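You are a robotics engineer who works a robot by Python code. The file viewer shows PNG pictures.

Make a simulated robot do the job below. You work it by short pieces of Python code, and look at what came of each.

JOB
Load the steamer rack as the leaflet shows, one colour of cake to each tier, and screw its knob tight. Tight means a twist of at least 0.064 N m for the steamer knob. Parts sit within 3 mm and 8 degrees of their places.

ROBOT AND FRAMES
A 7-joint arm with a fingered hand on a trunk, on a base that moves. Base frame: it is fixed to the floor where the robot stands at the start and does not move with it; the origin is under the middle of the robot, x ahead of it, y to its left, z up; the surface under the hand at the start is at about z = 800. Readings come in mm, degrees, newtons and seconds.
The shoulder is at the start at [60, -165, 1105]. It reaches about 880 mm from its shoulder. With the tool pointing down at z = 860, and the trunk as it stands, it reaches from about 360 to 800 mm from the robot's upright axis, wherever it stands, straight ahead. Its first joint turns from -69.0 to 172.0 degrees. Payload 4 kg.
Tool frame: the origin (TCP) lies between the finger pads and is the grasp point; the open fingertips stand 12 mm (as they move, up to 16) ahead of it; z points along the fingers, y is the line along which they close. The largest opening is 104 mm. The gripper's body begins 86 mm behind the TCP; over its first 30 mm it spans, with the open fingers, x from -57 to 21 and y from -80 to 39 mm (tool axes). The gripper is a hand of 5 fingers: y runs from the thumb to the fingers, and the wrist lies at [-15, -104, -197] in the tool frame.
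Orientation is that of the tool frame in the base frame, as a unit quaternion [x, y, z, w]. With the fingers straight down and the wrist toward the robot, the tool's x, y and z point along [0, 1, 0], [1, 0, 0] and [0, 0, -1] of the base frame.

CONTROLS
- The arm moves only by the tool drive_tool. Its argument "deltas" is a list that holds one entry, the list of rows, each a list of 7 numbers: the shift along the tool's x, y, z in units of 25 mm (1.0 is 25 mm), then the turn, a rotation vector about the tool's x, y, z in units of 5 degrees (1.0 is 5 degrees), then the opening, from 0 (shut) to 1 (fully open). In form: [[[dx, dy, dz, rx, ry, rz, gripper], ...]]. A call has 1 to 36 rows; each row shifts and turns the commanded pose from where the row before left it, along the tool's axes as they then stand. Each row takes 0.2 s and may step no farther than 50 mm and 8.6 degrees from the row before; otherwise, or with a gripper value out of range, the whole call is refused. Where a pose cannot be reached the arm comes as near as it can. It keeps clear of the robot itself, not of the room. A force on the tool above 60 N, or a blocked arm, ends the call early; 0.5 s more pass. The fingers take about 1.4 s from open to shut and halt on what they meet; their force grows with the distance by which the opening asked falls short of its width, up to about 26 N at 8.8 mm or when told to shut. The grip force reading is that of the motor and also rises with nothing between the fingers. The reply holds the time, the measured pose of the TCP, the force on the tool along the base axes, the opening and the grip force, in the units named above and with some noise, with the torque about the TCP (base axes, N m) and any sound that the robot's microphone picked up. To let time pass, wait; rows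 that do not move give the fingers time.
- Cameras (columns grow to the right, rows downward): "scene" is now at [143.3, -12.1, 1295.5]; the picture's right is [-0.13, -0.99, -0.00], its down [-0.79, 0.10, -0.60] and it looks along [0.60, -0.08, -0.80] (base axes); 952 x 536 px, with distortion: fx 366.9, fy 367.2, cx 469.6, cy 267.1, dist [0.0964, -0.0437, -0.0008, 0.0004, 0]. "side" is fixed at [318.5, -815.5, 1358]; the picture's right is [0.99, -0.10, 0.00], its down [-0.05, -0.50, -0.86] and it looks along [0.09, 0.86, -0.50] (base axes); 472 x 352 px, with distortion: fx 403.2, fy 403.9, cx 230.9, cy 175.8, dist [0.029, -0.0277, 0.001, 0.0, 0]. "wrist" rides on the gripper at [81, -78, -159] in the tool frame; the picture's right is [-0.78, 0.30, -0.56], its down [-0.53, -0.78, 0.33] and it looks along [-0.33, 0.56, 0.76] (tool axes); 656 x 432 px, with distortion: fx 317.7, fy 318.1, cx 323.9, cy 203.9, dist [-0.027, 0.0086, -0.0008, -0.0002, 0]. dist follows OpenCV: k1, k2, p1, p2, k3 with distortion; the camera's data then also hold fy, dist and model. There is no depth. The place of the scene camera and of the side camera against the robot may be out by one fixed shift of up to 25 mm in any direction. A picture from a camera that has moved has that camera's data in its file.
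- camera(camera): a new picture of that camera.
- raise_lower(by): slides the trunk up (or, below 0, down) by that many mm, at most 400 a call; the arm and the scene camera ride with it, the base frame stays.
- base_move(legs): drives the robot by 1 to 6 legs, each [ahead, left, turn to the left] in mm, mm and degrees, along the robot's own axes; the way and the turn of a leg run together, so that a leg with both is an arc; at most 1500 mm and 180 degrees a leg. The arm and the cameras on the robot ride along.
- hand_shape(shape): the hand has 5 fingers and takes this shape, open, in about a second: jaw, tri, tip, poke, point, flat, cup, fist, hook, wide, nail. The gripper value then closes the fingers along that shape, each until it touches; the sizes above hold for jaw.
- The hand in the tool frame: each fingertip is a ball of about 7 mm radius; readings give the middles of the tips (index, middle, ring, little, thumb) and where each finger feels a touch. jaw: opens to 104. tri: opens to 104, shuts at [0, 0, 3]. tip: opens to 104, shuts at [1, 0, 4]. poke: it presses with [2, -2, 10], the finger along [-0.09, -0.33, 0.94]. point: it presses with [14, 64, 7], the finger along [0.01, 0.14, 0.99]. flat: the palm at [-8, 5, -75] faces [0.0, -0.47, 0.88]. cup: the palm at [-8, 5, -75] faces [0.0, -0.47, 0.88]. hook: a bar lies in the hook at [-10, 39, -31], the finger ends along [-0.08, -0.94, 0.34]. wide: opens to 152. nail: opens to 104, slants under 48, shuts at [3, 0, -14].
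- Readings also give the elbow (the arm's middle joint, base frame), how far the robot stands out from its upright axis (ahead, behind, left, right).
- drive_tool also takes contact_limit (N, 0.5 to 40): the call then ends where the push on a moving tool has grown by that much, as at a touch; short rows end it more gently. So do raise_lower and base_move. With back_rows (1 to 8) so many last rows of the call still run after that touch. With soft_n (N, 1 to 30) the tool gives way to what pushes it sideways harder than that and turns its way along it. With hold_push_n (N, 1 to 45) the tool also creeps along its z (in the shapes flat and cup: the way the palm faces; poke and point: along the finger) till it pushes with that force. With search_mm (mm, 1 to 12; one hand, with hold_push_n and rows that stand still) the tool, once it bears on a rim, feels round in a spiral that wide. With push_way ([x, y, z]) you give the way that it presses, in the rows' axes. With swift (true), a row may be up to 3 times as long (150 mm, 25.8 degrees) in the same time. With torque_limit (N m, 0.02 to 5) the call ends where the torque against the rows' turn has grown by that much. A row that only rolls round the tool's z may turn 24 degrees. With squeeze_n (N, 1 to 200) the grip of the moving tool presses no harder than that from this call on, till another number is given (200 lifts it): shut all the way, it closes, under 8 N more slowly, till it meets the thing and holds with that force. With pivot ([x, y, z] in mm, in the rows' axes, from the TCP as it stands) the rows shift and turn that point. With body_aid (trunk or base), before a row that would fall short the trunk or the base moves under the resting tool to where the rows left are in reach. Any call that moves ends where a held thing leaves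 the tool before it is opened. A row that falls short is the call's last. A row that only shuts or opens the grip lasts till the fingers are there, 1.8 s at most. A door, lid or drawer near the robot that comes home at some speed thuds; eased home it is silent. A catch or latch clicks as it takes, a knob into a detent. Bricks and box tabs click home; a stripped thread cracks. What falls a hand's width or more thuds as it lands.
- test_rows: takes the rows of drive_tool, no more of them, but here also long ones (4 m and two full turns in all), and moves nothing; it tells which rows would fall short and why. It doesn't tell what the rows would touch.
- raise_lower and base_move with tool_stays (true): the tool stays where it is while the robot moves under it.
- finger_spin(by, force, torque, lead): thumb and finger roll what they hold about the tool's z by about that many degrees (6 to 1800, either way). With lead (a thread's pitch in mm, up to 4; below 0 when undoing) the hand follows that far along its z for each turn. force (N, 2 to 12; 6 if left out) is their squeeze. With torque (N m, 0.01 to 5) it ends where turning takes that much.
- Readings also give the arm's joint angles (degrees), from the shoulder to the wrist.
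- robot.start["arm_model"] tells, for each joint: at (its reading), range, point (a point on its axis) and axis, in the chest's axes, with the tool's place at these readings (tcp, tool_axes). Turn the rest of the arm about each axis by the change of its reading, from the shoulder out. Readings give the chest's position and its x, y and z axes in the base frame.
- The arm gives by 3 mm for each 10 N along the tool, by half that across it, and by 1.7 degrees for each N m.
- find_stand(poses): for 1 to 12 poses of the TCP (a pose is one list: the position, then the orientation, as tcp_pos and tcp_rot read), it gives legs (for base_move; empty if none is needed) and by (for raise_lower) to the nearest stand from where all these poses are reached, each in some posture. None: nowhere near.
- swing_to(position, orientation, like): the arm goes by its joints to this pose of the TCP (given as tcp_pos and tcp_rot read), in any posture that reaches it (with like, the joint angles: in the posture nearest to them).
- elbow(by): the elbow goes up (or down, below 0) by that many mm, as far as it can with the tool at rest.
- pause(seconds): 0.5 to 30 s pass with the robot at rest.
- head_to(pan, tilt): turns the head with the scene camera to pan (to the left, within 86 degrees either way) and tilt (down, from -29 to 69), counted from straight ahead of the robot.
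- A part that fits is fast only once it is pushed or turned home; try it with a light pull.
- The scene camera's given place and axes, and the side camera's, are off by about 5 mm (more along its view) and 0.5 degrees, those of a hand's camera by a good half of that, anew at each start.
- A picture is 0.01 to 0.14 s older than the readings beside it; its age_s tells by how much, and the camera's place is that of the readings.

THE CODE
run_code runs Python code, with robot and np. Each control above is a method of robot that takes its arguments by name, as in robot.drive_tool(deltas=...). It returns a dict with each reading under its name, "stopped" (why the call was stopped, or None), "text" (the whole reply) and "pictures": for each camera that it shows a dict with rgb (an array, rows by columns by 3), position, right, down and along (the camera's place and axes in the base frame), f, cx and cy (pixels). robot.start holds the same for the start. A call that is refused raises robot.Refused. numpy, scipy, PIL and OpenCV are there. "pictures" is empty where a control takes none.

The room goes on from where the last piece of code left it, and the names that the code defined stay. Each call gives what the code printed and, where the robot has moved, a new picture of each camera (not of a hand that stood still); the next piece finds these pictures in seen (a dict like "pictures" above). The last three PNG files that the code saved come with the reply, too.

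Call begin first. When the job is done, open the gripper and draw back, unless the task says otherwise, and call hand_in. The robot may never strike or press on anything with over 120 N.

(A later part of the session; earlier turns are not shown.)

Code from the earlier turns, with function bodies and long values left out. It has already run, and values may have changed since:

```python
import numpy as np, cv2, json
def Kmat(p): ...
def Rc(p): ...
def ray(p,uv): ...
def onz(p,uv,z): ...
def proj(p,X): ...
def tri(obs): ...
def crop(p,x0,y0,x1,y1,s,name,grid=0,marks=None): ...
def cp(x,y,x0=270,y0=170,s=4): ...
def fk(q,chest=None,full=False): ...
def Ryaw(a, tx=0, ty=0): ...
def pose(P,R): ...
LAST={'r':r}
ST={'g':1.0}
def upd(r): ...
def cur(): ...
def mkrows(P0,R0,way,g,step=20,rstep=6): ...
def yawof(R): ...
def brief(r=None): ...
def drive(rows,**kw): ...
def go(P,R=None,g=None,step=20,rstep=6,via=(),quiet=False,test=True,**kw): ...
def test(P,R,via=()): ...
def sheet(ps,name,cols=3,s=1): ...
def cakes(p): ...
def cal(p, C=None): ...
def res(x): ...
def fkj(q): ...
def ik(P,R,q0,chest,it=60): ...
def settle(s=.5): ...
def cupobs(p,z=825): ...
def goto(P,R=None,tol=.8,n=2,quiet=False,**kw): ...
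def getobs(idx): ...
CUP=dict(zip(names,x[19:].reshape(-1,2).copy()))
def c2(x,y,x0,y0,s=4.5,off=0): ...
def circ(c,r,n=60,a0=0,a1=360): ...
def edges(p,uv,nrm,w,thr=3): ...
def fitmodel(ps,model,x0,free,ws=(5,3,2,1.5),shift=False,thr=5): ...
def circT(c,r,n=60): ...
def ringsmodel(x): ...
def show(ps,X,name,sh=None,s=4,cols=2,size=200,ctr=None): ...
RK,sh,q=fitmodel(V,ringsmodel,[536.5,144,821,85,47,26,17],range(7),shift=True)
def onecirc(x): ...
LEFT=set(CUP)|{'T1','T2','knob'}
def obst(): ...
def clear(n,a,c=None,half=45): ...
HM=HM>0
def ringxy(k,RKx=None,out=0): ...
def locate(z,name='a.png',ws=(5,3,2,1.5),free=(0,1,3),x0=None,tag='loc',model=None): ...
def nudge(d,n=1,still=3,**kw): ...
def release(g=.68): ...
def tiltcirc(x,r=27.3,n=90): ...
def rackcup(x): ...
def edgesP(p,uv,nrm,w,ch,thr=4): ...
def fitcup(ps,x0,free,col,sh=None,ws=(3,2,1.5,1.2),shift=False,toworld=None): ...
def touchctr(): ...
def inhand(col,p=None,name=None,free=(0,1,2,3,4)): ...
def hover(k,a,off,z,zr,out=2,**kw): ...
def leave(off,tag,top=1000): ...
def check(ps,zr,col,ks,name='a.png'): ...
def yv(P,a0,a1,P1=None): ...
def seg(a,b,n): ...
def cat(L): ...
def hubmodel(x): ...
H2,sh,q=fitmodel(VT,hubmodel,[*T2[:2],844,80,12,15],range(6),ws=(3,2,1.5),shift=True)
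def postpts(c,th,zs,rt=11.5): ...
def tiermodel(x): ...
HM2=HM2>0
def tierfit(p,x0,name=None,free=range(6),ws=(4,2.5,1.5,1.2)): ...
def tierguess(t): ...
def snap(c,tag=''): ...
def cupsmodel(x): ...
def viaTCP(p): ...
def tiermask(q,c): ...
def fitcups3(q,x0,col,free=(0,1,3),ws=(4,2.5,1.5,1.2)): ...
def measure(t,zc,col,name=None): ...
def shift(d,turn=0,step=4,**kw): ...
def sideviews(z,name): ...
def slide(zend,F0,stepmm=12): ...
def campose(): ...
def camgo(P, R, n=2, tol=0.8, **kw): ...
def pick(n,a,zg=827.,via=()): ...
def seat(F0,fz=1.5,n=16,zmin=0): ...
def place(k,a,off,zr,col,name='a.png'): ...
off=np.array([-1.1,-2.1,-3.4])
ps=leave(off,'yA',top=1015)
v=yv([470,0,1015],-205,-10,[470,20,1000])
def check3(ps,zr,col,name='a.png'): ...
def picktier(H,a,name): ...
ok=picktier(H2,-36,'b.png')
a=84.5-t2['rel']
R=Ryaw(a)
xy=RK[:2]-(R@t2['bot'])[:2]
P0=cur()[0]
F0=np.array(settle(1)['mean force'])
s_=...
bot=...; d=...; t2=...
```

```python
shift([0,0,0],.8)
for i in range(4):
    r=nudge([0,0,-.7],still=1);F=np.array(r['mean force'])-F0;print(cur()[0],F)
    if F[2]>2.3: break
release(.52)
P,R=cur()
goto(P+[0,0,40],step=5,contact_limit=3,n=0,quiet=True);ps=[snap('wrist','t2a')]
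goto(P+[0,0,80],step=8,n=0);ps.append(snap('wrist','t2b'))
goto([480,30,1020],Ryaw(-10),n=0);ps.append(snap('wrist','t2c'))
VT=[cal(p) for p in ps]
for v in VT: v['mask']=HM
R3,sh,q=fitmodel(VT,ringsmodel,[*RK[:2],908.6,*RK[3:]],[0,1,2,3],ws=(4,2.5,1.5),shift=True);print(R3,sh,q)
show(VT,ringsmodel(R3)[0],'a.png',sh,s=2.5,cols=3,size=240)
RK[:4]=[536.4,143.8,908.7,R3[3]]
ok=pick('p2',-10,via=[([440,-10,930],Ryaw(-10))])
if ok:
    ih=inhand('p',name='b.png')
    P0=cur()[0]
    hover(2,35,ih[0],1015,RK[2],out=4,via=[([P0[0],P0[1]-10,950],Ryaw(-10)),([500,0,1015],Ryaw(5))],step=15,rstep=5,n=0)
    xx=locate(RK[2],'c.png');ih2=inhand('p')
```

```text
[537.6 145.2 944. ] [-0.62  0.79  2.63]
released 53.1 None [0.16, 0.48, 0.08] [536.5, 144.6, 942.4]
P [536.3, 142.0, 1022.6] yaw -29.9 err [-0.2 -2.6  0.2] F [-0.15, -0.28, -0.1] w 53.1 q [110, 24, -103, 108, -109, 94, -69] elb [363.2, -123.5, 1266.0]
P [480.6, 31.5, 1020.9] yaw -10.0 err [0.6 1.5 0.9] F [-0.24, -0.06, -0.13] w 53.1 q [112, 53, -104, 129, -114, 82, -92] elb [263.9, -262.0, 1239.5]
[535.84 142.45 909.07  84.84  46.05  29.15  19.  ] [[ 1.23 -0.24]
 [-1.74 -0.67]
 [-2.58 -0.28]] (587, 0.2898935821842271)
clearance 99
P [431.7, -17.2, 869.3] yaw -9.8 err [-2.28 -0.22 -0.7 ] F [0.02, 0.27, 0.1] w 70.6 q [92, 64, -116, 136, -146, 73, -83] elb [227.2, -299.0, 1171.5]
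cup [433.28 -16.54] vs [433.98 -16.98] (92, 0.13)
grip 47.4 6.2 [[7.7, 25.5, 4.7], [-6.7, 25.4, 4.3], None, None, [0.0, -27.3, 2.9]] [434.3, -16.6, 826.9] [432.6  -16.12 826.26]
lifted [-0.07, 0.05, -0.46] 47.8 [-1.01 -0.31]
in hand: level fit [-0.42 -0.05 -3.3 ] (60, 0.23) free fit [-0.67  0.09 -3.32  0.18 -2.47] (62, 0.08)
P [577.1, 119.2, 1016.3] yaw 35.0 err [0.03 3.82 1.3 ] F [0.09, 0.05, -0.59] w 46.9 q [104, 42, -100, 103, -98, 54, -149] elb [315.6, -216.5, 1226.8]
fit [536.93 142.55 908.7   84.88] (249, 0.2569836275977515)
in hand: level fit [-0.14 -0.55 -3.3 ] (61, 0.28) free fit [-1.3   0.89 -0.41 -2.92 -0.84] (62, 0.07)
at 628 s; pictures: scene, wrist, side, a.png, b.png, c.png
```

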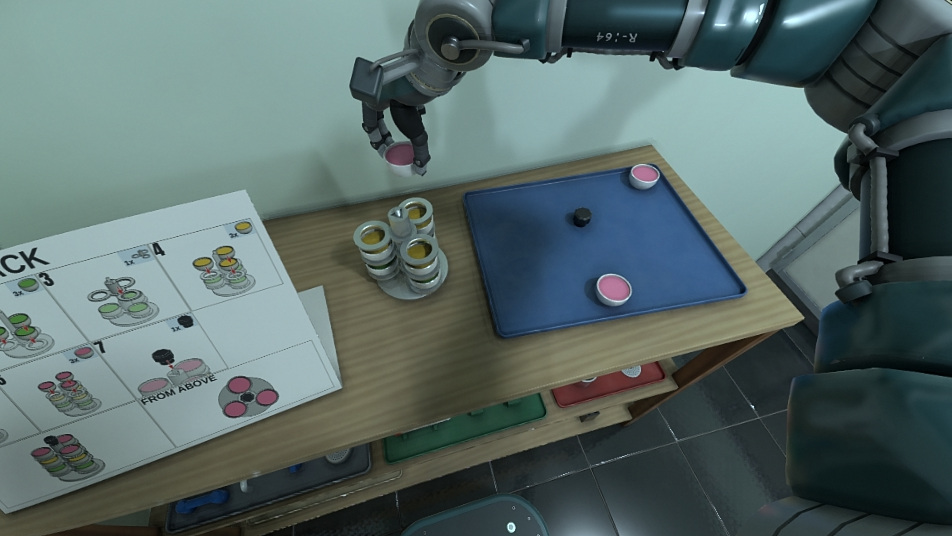

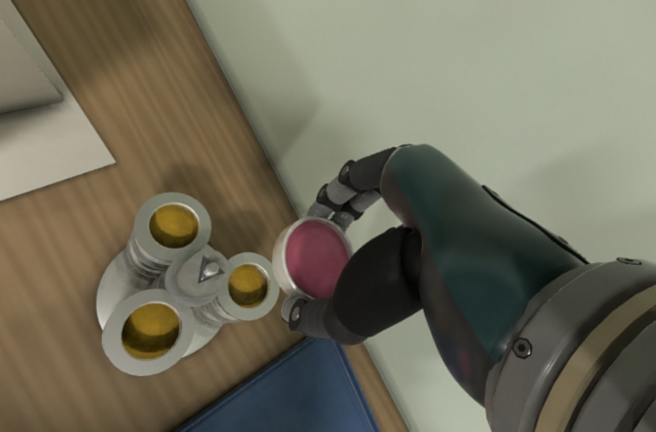

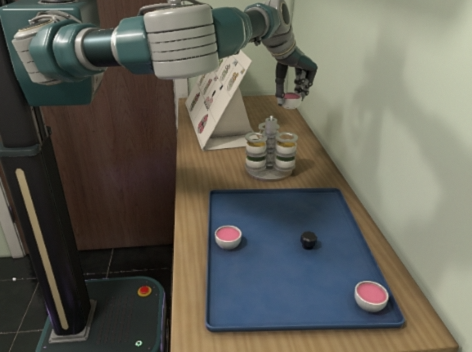

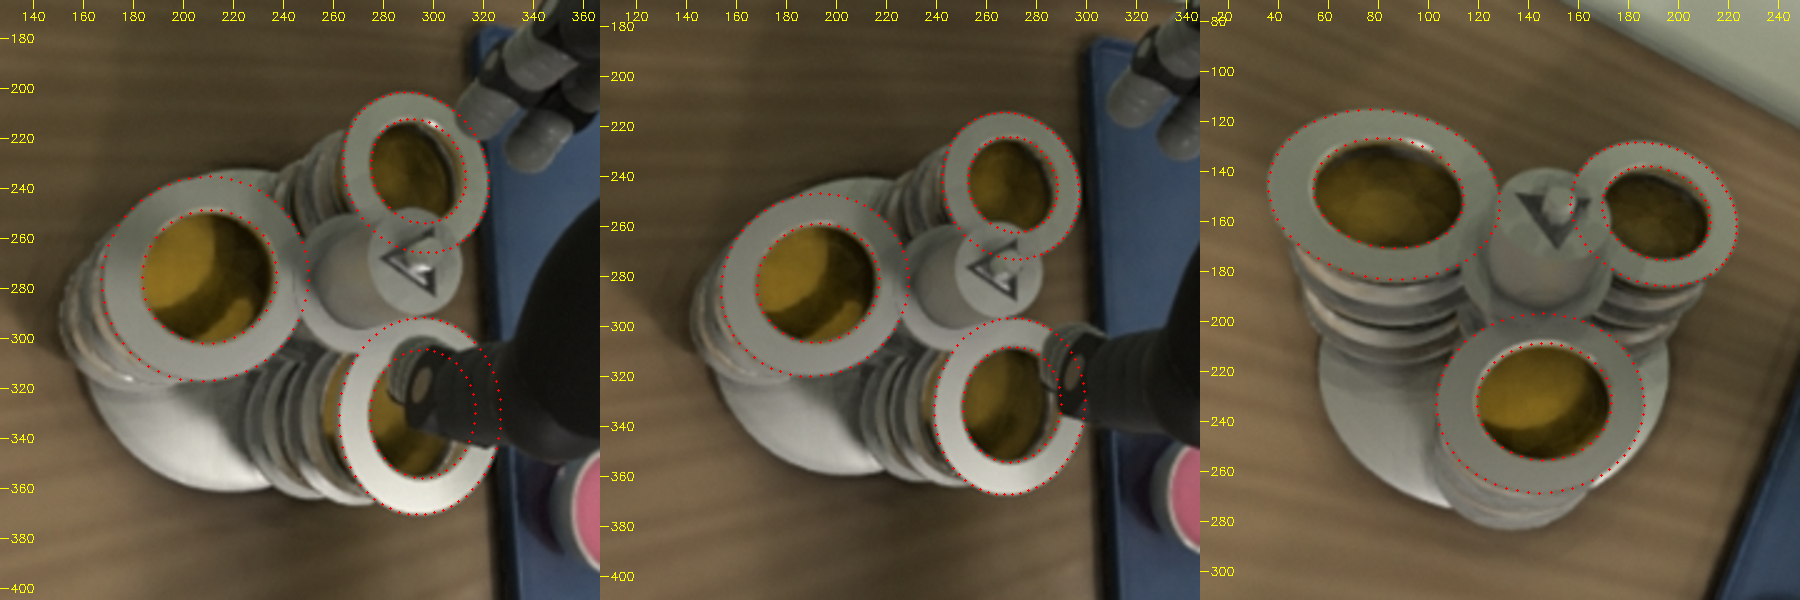

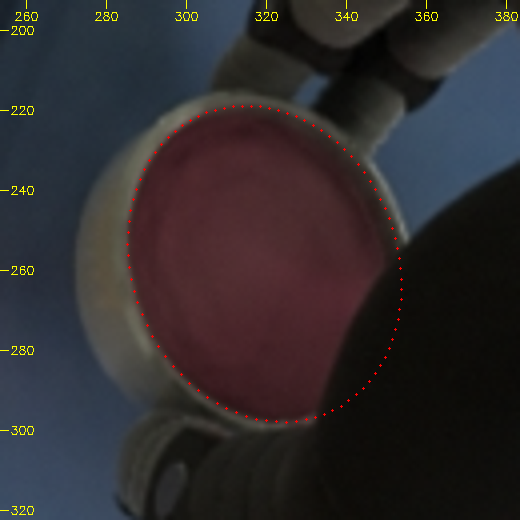

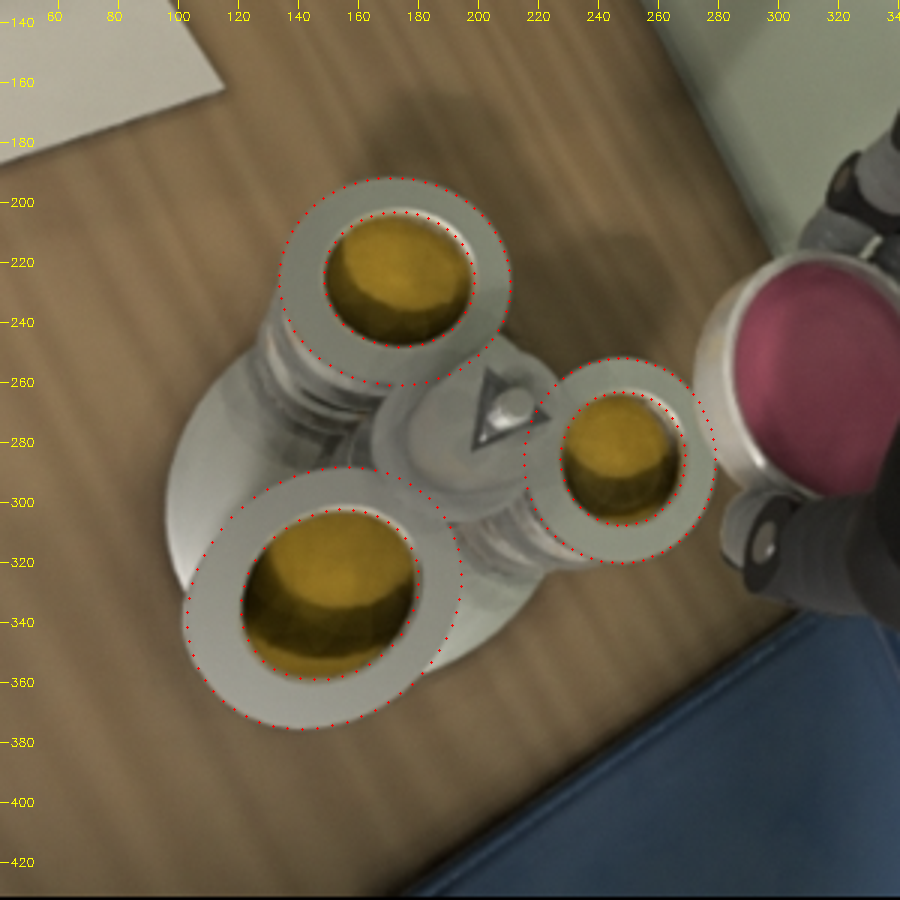

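```python
off=np.array([-.4,-.2,-3.5]);RK[:4]=[536.3,143.3,908.9,84.7]
ok=place(2,37,off,RK[2],'p');print(ok)
w=snap('wrist','seat');crop(w,200,150,420,370,3,'b.png',20)
```

```text
P [576.0, 115.5, 969.5] yaw 37.0 err [-0.21  0.08 -1.6 ] F [0.31, -0.17, -0.59] w 46.9 q [99, 43, -102, 103, -102, 50, -150] elb [319.8, -223.5, 1202.6]
fit [536.   142.82 908.9   84.82] (204, 0.2927776693420514)
before contact [574.14 116.81 937.21] want [573.89 116.78] 929.1 tcp [573.9 116.1 936.6] F0 [ 0.07 -0.09 -0.61]
True
0 [574.  114.9 931.4] [-0.68  0.8   0.71]
1 [573.2 115.9 929.3] [-0.26 -0.06  0.38]
2 [573.2 116.1 929.2] [-0.06  0.    0.22]
3 [573.7 116.  928.7] [-0.03 -0.03  1.15]
4 [572.8 116.8 928.7] [0.38 0.11 1.26]
5 [572.8 116.9 928.7] [0.58 0.06 1.15]
6 [574.2 115.8 927.3] [-0.21 -0.18  2.71]
seated cam pose [575.03 116.99 928.52] expected [573.89 116.78] 929.1
True
at 647 s; pictures: scene, wrist, side, a.png, b.png
```

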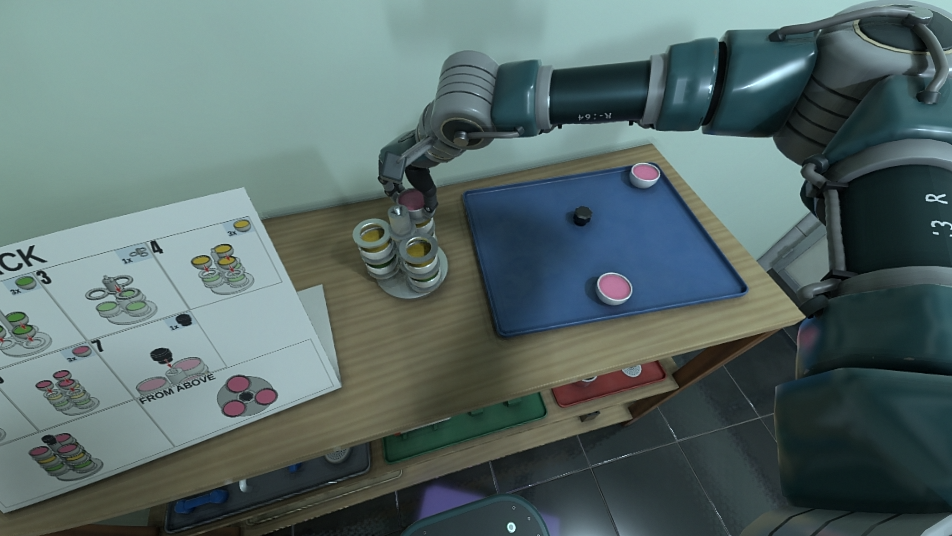

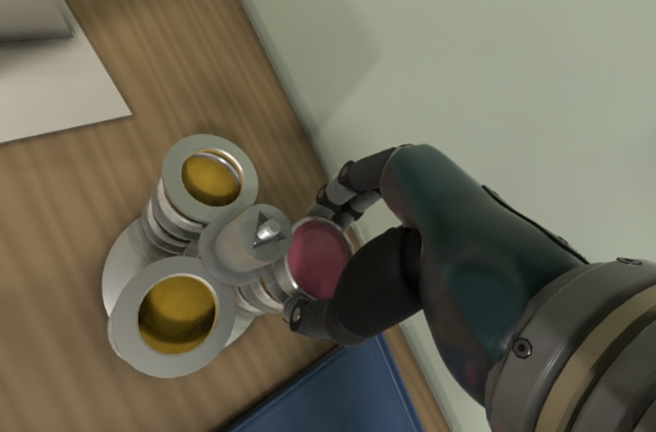

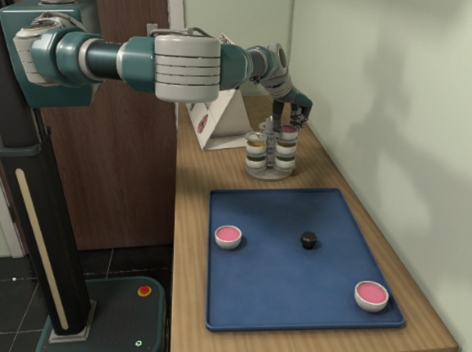

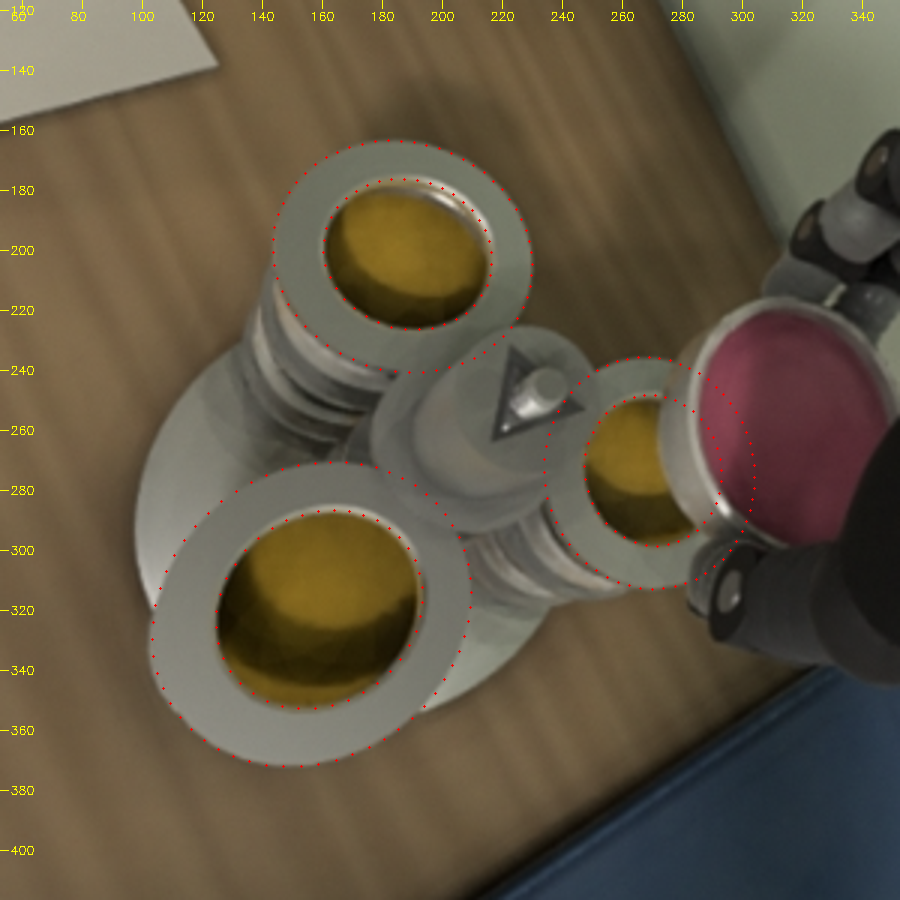

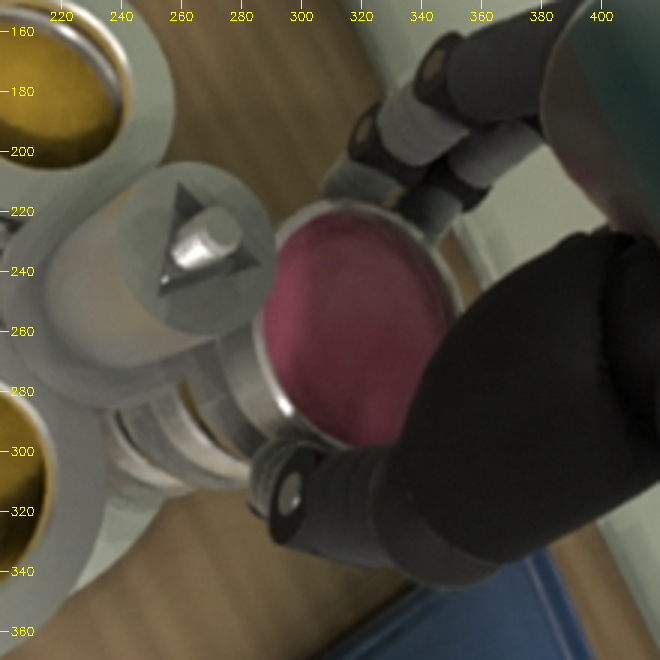

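```python
ps=leave(off,'pB',top=1020)
goto([490,20,1020],Ryaw(0),via=[([520,30,1020],Ryaw(20))],n=0);ps.append(snap('wrist','pB2'))
check(ps,RK[2],'p',[2])
t=test([*CUP['p1'],828],Ryaw(-60),via=[([560,-250,930],Ryaw(-60))])
ok='every row' in t['text'] and pick('p1',-60,zg=828,via=[([560,-250,930],Ryaw(-60))])
if ok:
    ih=inhand('p',name='b.png')
    P0=cur()[0]
    hover(1,-58,ih[0],1015,RK[2],out=4,via=[([P0[0]-20,P0[1]+10,930],Ryaw(-60)),([480,0,1015],Ryaw(-58))],step=15,rstep=5,n=0)
    xx=locate(RK[2],'c.png');ih2=inhand('p')
```

```text
released 77.3 None [-0.13, 0.13, -0.02] [573.1, 116.0, 926.1]
P [489.7, 18.5, 1018.7] yaw 0.3 err [-0.3 -1.5 -1.3] F [-0.19, -0.08, -0.44] w 77.3 q [111, 58, -104, 128, -114, 74, -106] elb [242.6, -285.0, 1229.5]
rings [536.58 142.49 908.9   83.34] (608, 0.4350124758644248)
 cup 2 off [-0.44 -0.07] h 24.1 tilt [ 0.19 -0.39] (175, 0.17)
12 every row is in reach
fingertips at the last pose, as now bent (base frame): [[652.0, -386.0, 823.0], [637.0, -395.0, 823.0], [597.0, -359.0, 882.0], [587.0, -364.0, 889.0], [600.0, -312.0, 824.0]]
clearance 99
P [623.9, -350.2, 869.5] yaw -60.1 err [ 1.72  3.9  -0.5 ] F [0.01, -0.4, -0.03] w 74.3 q [90, 59, -108, 68, -122, 62, -97] elb [248.4, -287.2, 1165.9]
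cup [ 619.73 -353.66] vs [ 622.18 -354.1 ] (92, 0.13)
grip 46.3 5.9 [[6.5, 22.1, 4.2], [-7.0, 21.8, 3.5], None, None, [0.5, -29.7, 2.3]] [621.5, -353.1, 827.6] [ 622.16 -353.76  828.34]
lifted [0.27, -0.19, -0.74] 46.3 [-1.98 -3.56]
in hand: level fit [ 0.31 -4.29 -3.3 ] (61, 0.33) free fit [-0.33 -3.32 -1.47  0.52 -0.88] (57, 0.09)
P [495.3, 118.5, 1015.4] yaw -58.2 err [ 2.41 -0.1   0.4 ] F [0.2, 0.21, -1.01] w 45.9 q [116, 20, -110, 108, -93, 102, -40] elb [356.7, -99.2, 1302.4]
fit [534.37 144.33 908.9   83.59] (206, 0.409414905015106)
in hand: level fit [ 0.1  -4.43 -3.3 ] (60, 0.16) free fit [-0.58 -3.38 -1.03 -0.09  0.35] (60, 0.08)
at 684 s; pictures: scene, wrist, side, a.png, b.png, c.png
```

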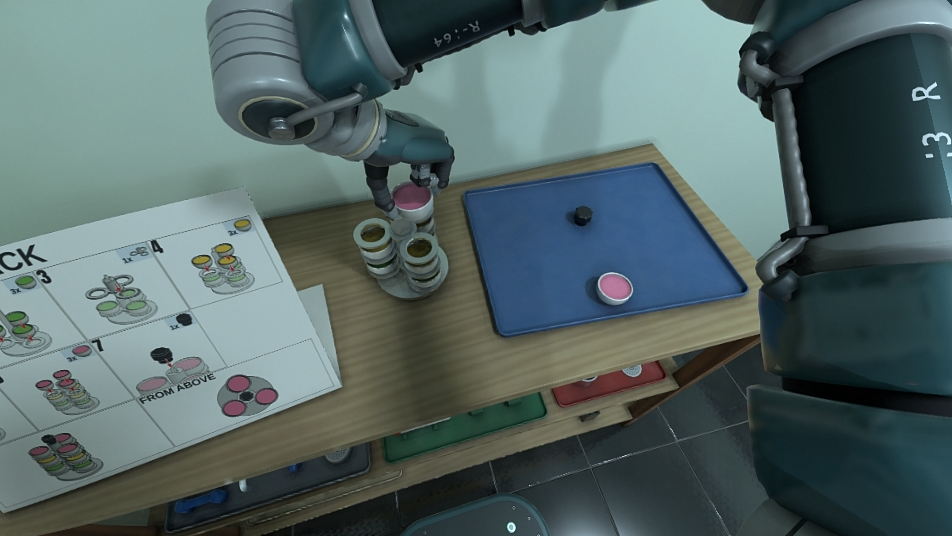

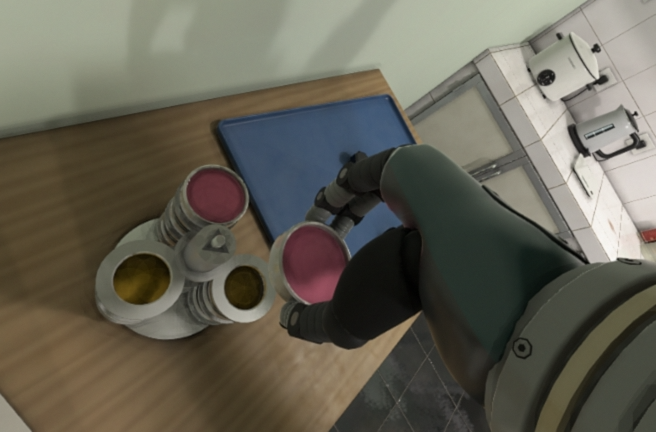

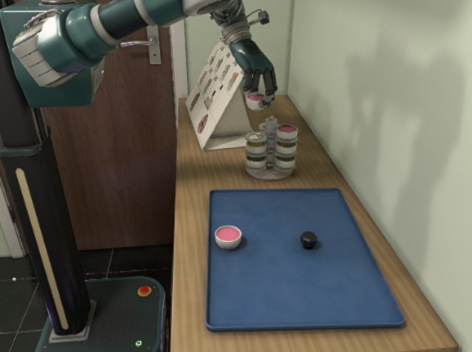

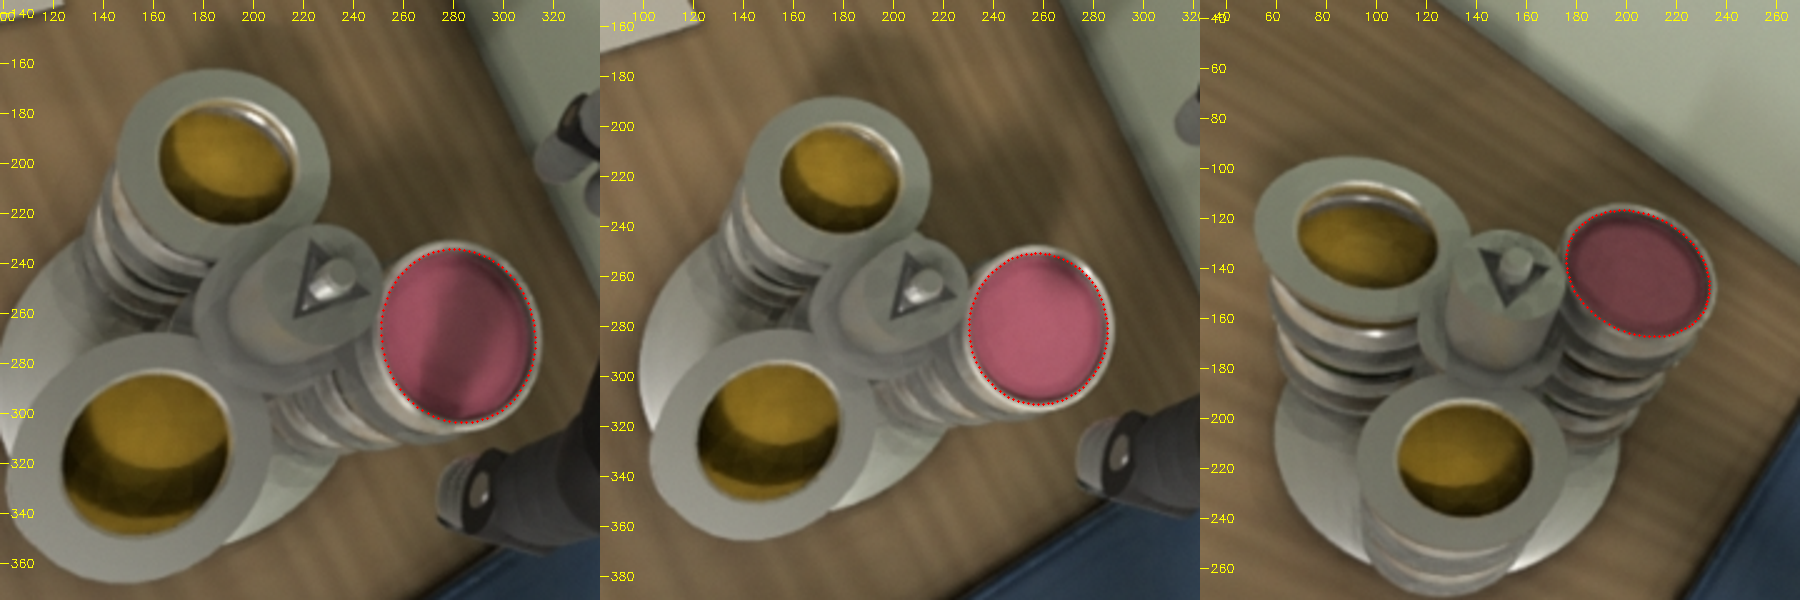

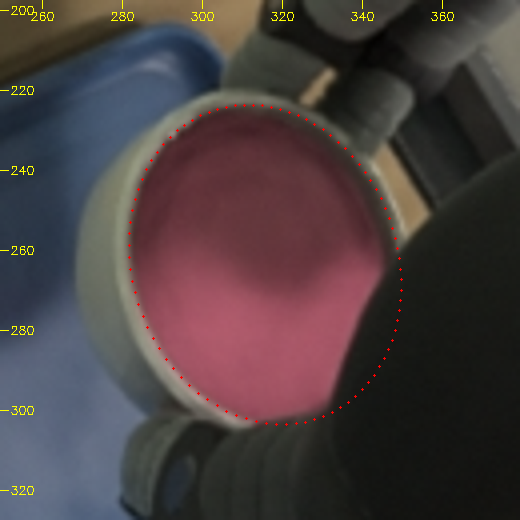

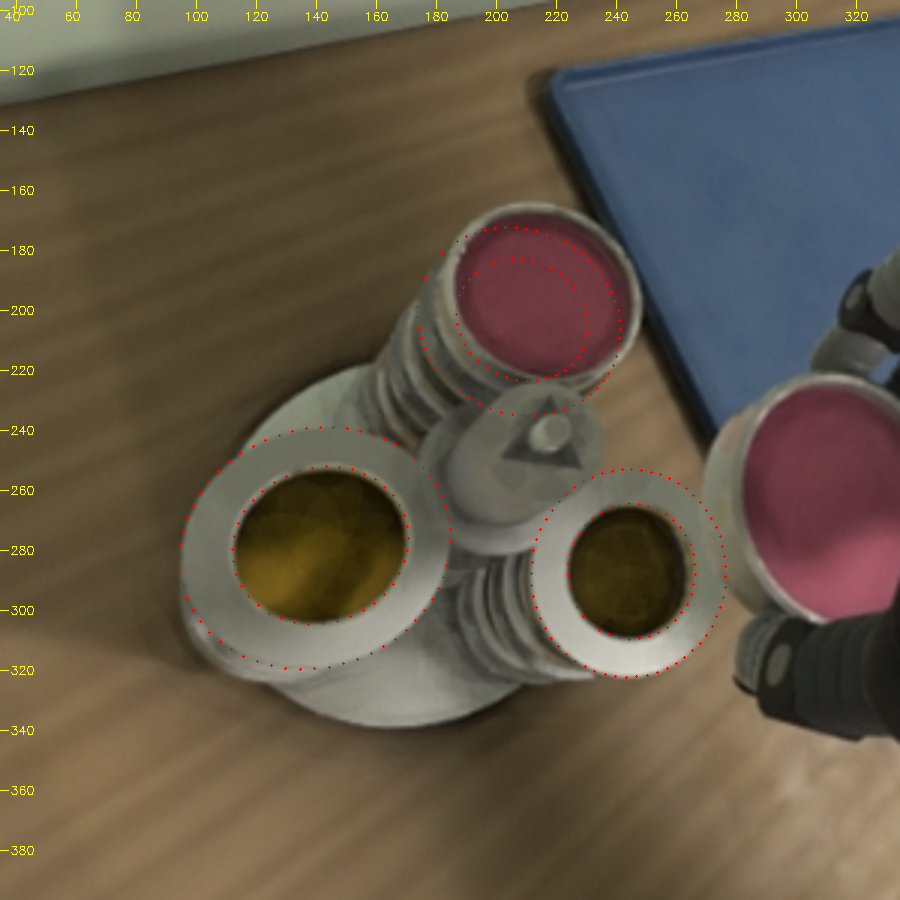

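```python
off=np.array([-.2,-3.7,-2.0]);RK[:4]=[535.8,143.6,909.2,84.5]
ok=place(1,-58,off,RK[2],'p');print(ok)
w=snap('wrist','seat');crop(w,200,150,420,370,3,'b.png',20)
```

```text
P [492.6, 121.2, 973.5] yaw -58.2 err [-0.74  0.95  0.6 ] F [0.24, -0.06, -0.55] w 46.7 q [113, 18, -114, 109, -96, 98, -36] elb [365.8, -93.8, 1285.6]
fit [535.27 144.22 909.2   83.47] (147, 0.4058724910702081)
before contact [496.03 122.41 938.08] want [495.36 122.06] 930.9000000000001 tcp [496.  121.9 937.7] F0 [ 0.3  -0.21 -0.38]
False
0 [495.2 122.8 930.2] [-0.24  0.25  0.04]
1 [496.4 123.1 930.4] [-0.5   0.53  0.79]
2 [496.7 123.2 930. ] [-0.48  0.12  3.04]
seated cam pose [496.12 122.79 928.05] expected [495.36 122.06] 930.9000000000001
True
at 698 s; pictures: scene, wrist, side, a.png, b.png
```

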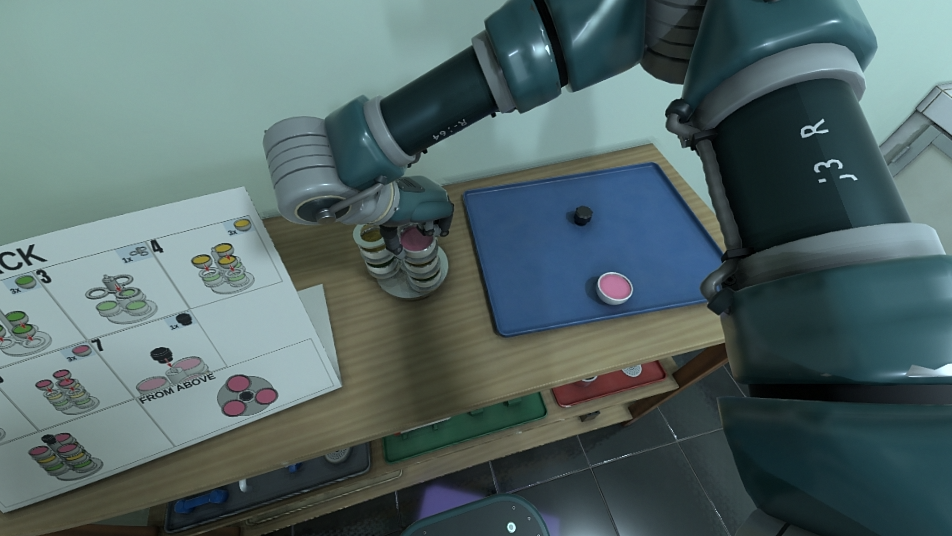

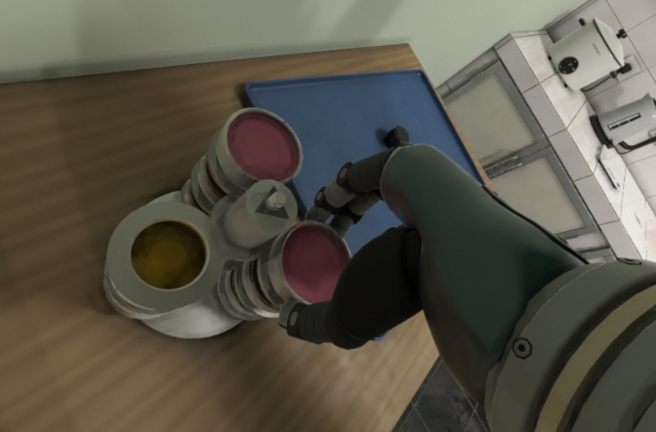

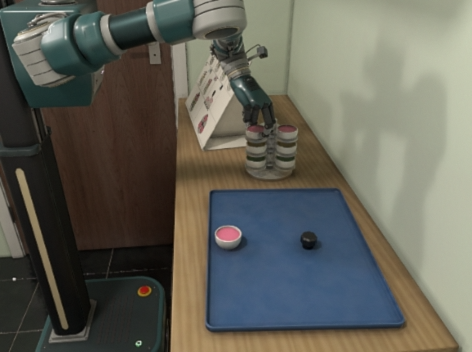

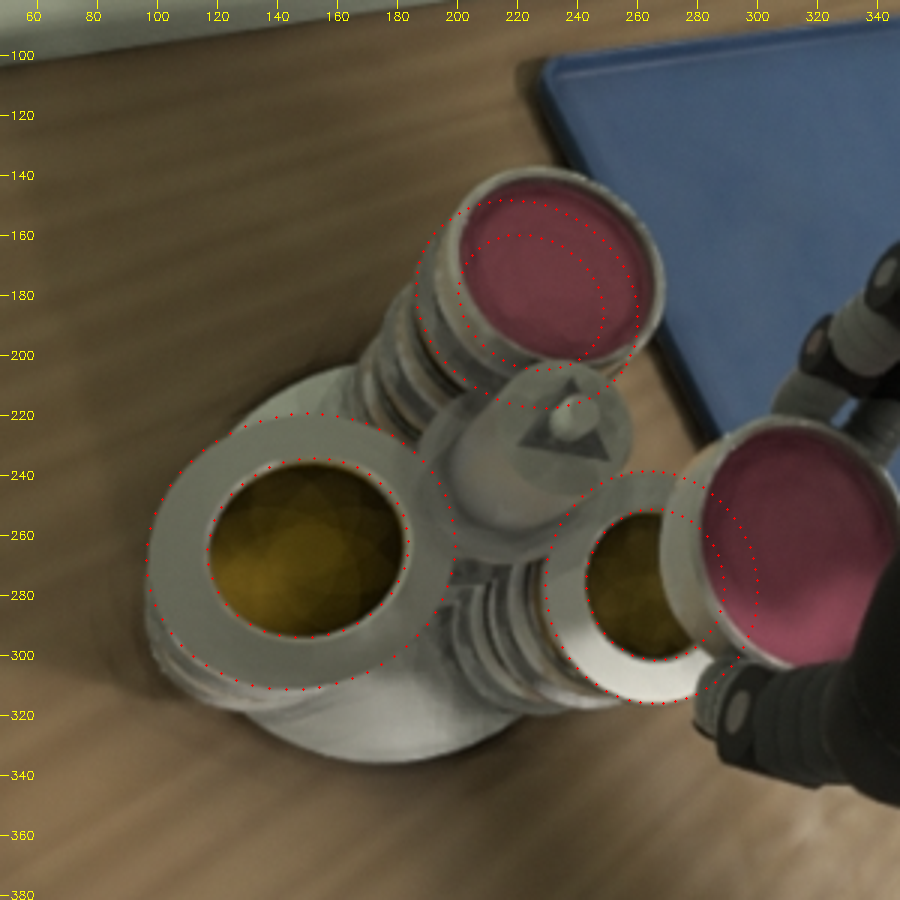

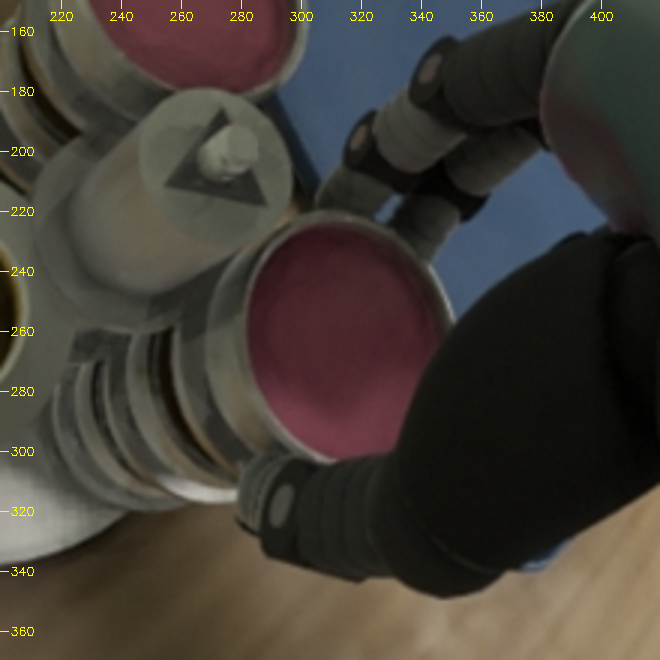

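```python
ps=leave(off,'pC',top=1020)
goto([470,20,1020],Ryaw(-10),via=[([470,40,1020],Ryaw(-30))],n=0);ps.append(snap('wrist','pC2'))
check(ps,RK[2],'p',[1,2])
ok=pick('p3',-55,zg=828,via=[([410,-160,930],Ryaw(-55))])
if ok:
    ih=inhand('p',name='b.png')
    P0=cur()[0]
    goto([450,-100,1000],Ryaw(-55),via=[([P0[0]+10,P0[1],920],Ryaw(-55))],step=15,n=0)
    v=yv([450,-100,1000],-55,-205,[470,0,1020])
    goto(*v[-1],via=v[:-1],n=0,rstep=5)
    hover(0,-205,ih[0],1020,RK[2],out=4,step=12,n=0)
    xx=locate(RK[2],'c.png');ih2=inhand('p');print(LAST['r']['stands out'])
```

```text
released 76.1 None [-0.01, -0.02, 0.08] [496.0, 123.5, 928.7]
P [470.3, 19.4, 1019.1] yaw -10.1 err [ 0.3 -0.6 -0.9] F [0.09, -0.18, 0.17] w 76.1 q [124, 53, -117, 131, -112, 76, -90] elb [245.6, -266.3, 1278.0]
rings [535.68 142.65 909.2   83.95] (505, 0.4295608854076145)
 cup 1 off [-0.09  0.98] h 23.7 tilt [ 1.11 -0.04] (174, 0.19)
 cup 2 off [-0.39  0.02] h 23.9 tilt [-0.77  0.18] (274, 0.28)
clearance 99
P [391.1, -169.7, 870.3] yaw -55.1 err [-1.22  0.8   0.3 ] F [-0.04, 0.01, -0.09] w 74.1 q [107, 79, -129, 136, -138, 89, -62] elb [139.3, -334.6, 1172.3]
cup [ 390.31 -171.47] vs [ 392.32 -170.5 ] (92, 0.13)
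grip 47.3 6.1 [[7.4, 24.9, 4.9], [-8.2, 24.0, 4.1], None, None, [0.8, -28.3, 2.9]] [392.0, -171.4, 828.7] [ 391.26 -171.11  828.02]
lifted [-0.17, 0.08, -0.46] 46.9 [ 2.41 -1.05]
in hand: level fit [ 1.73 -2.35 -3.3 ] (65, 0.3) free fit [ 0.9  -1.04 -0.9  -0.15 -0.73] (64, 0.08)
P [448.2, -97.0, 999.9] yaw -54.7 err [-1.8  3.  -0.1] F [-0.14, -0.16, -0.21] w 46.9 q [114, 63, -109, 130, -114, 103, -63] elb [219.5, -296.2, 1221.4]
P [470.7, -0.5, 1020.0] yaw 155.0 err [ 0.7 -0.5  0. ] F [-0.22, -0.15, -0.28] w 47.0 q [120, 38, -126, 85, -33, 96, 59] elb [307.3, -200.8, 1284.3]
P [538.0, 196.1, 1018.7] yaw 155.1 err [-1.2   0.17 -1.3 ] F [0.0, 0.01, -0.69] w 47.0 q [109, 7, -119, 56, -26, 96, 65] elb [382.3, -27.6, 1260.4]
fit [535.64 145.1  909.2   84.04] (159, 0.47465804329028666)
in hand: level fit [ 2.31 -2.65 -3.3 ] (63, 0.24) free fit [ 2.83 -3.4  -4.79  1.96 -0.51] (63, 0.08)
[702.0, 240.0, 240.0, 272.0]
at 738 s; pictures: scene, wrist, side, a.png, b.png, c.png
```

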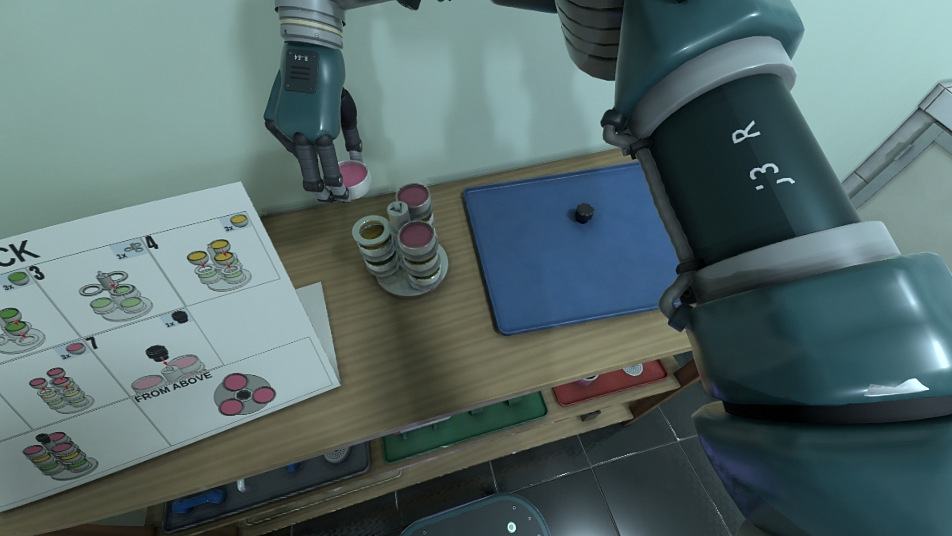

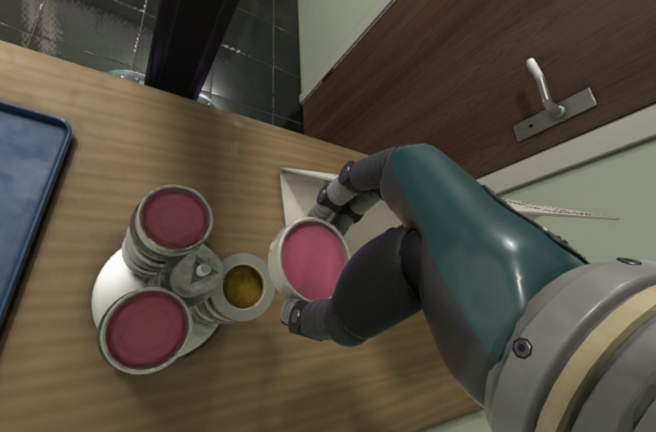

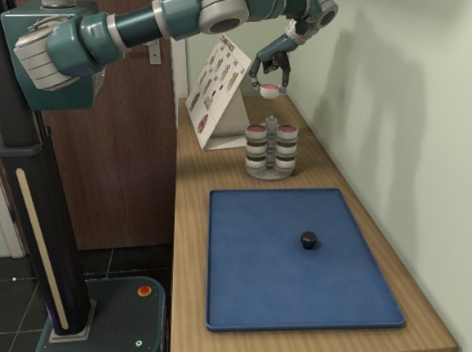

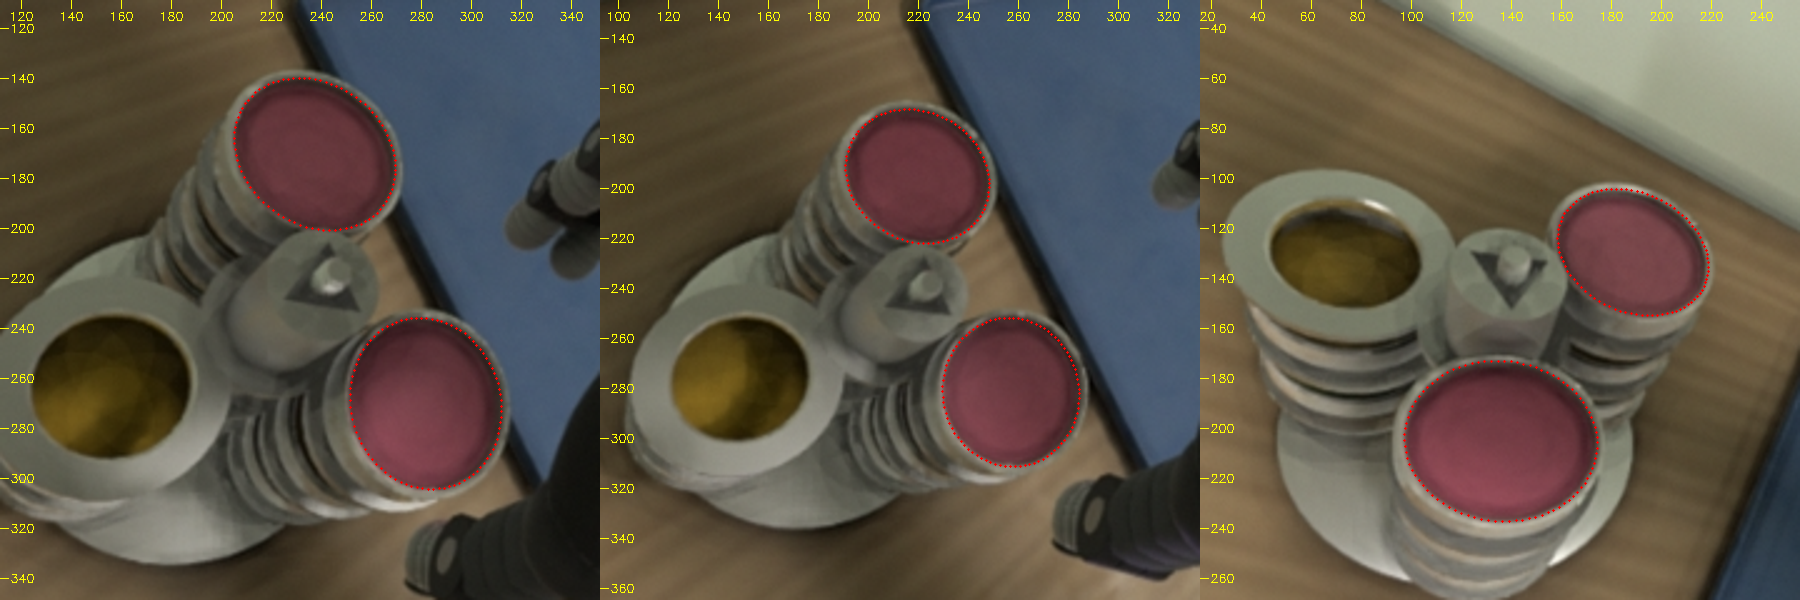

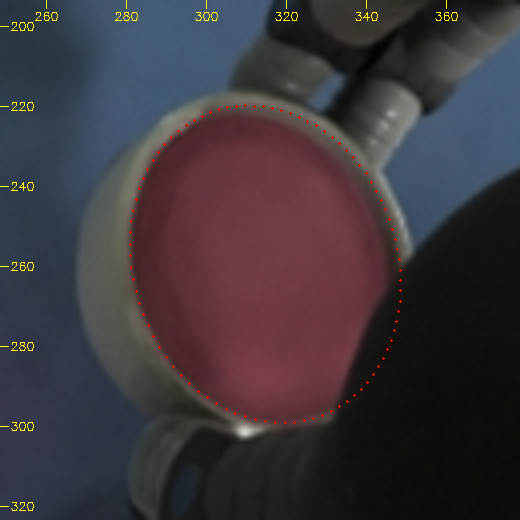

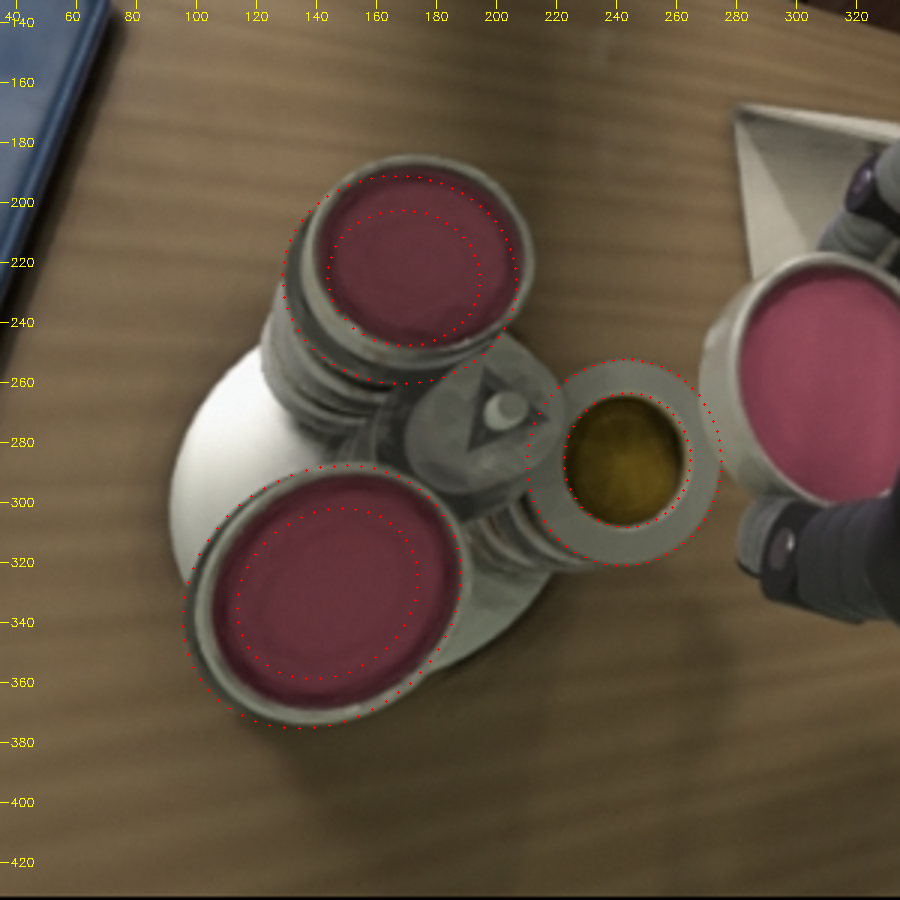

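```python
off=np.array([1.8,-2.2,-2.6]);RK[:4]=[536.0,143.8,909.2,84.6]
ok=place(0,-205,off,RK[2],'p');print(ok)
w=snap('wrist','seat');crop(w,200,150,420,370,3,'b.png',20)
```

```text
P [539.8, 193.8, 971.9] yaw 155.1 err [ 0.42 -1.34 -0.4 ] F [-0.27, 0.01, -0.43] w 47.0 q [106, 7, -121, 56, -27, 92, 63] elb [391.7, -26.3, 1242.9]
fit [536.32 145.56 909.2   83.75] (119, 0.482043302739356)
before contact [539.38 192.81 936.92] want [539.63 193.3 ] 930.3000000000001 tcp [540.7 192.  937.2] F0 [ 0.1   0.11 -0.56]
True
0 [541.  192.  930.7] [-0.27 -0.25  2.15]
seated cam pose [539.92 193.34 929.87] expected [539.63 193.3 ] 930.3000000000001
True
at 753 s; pictures: scene, wrist, side, a.png, b.png
```

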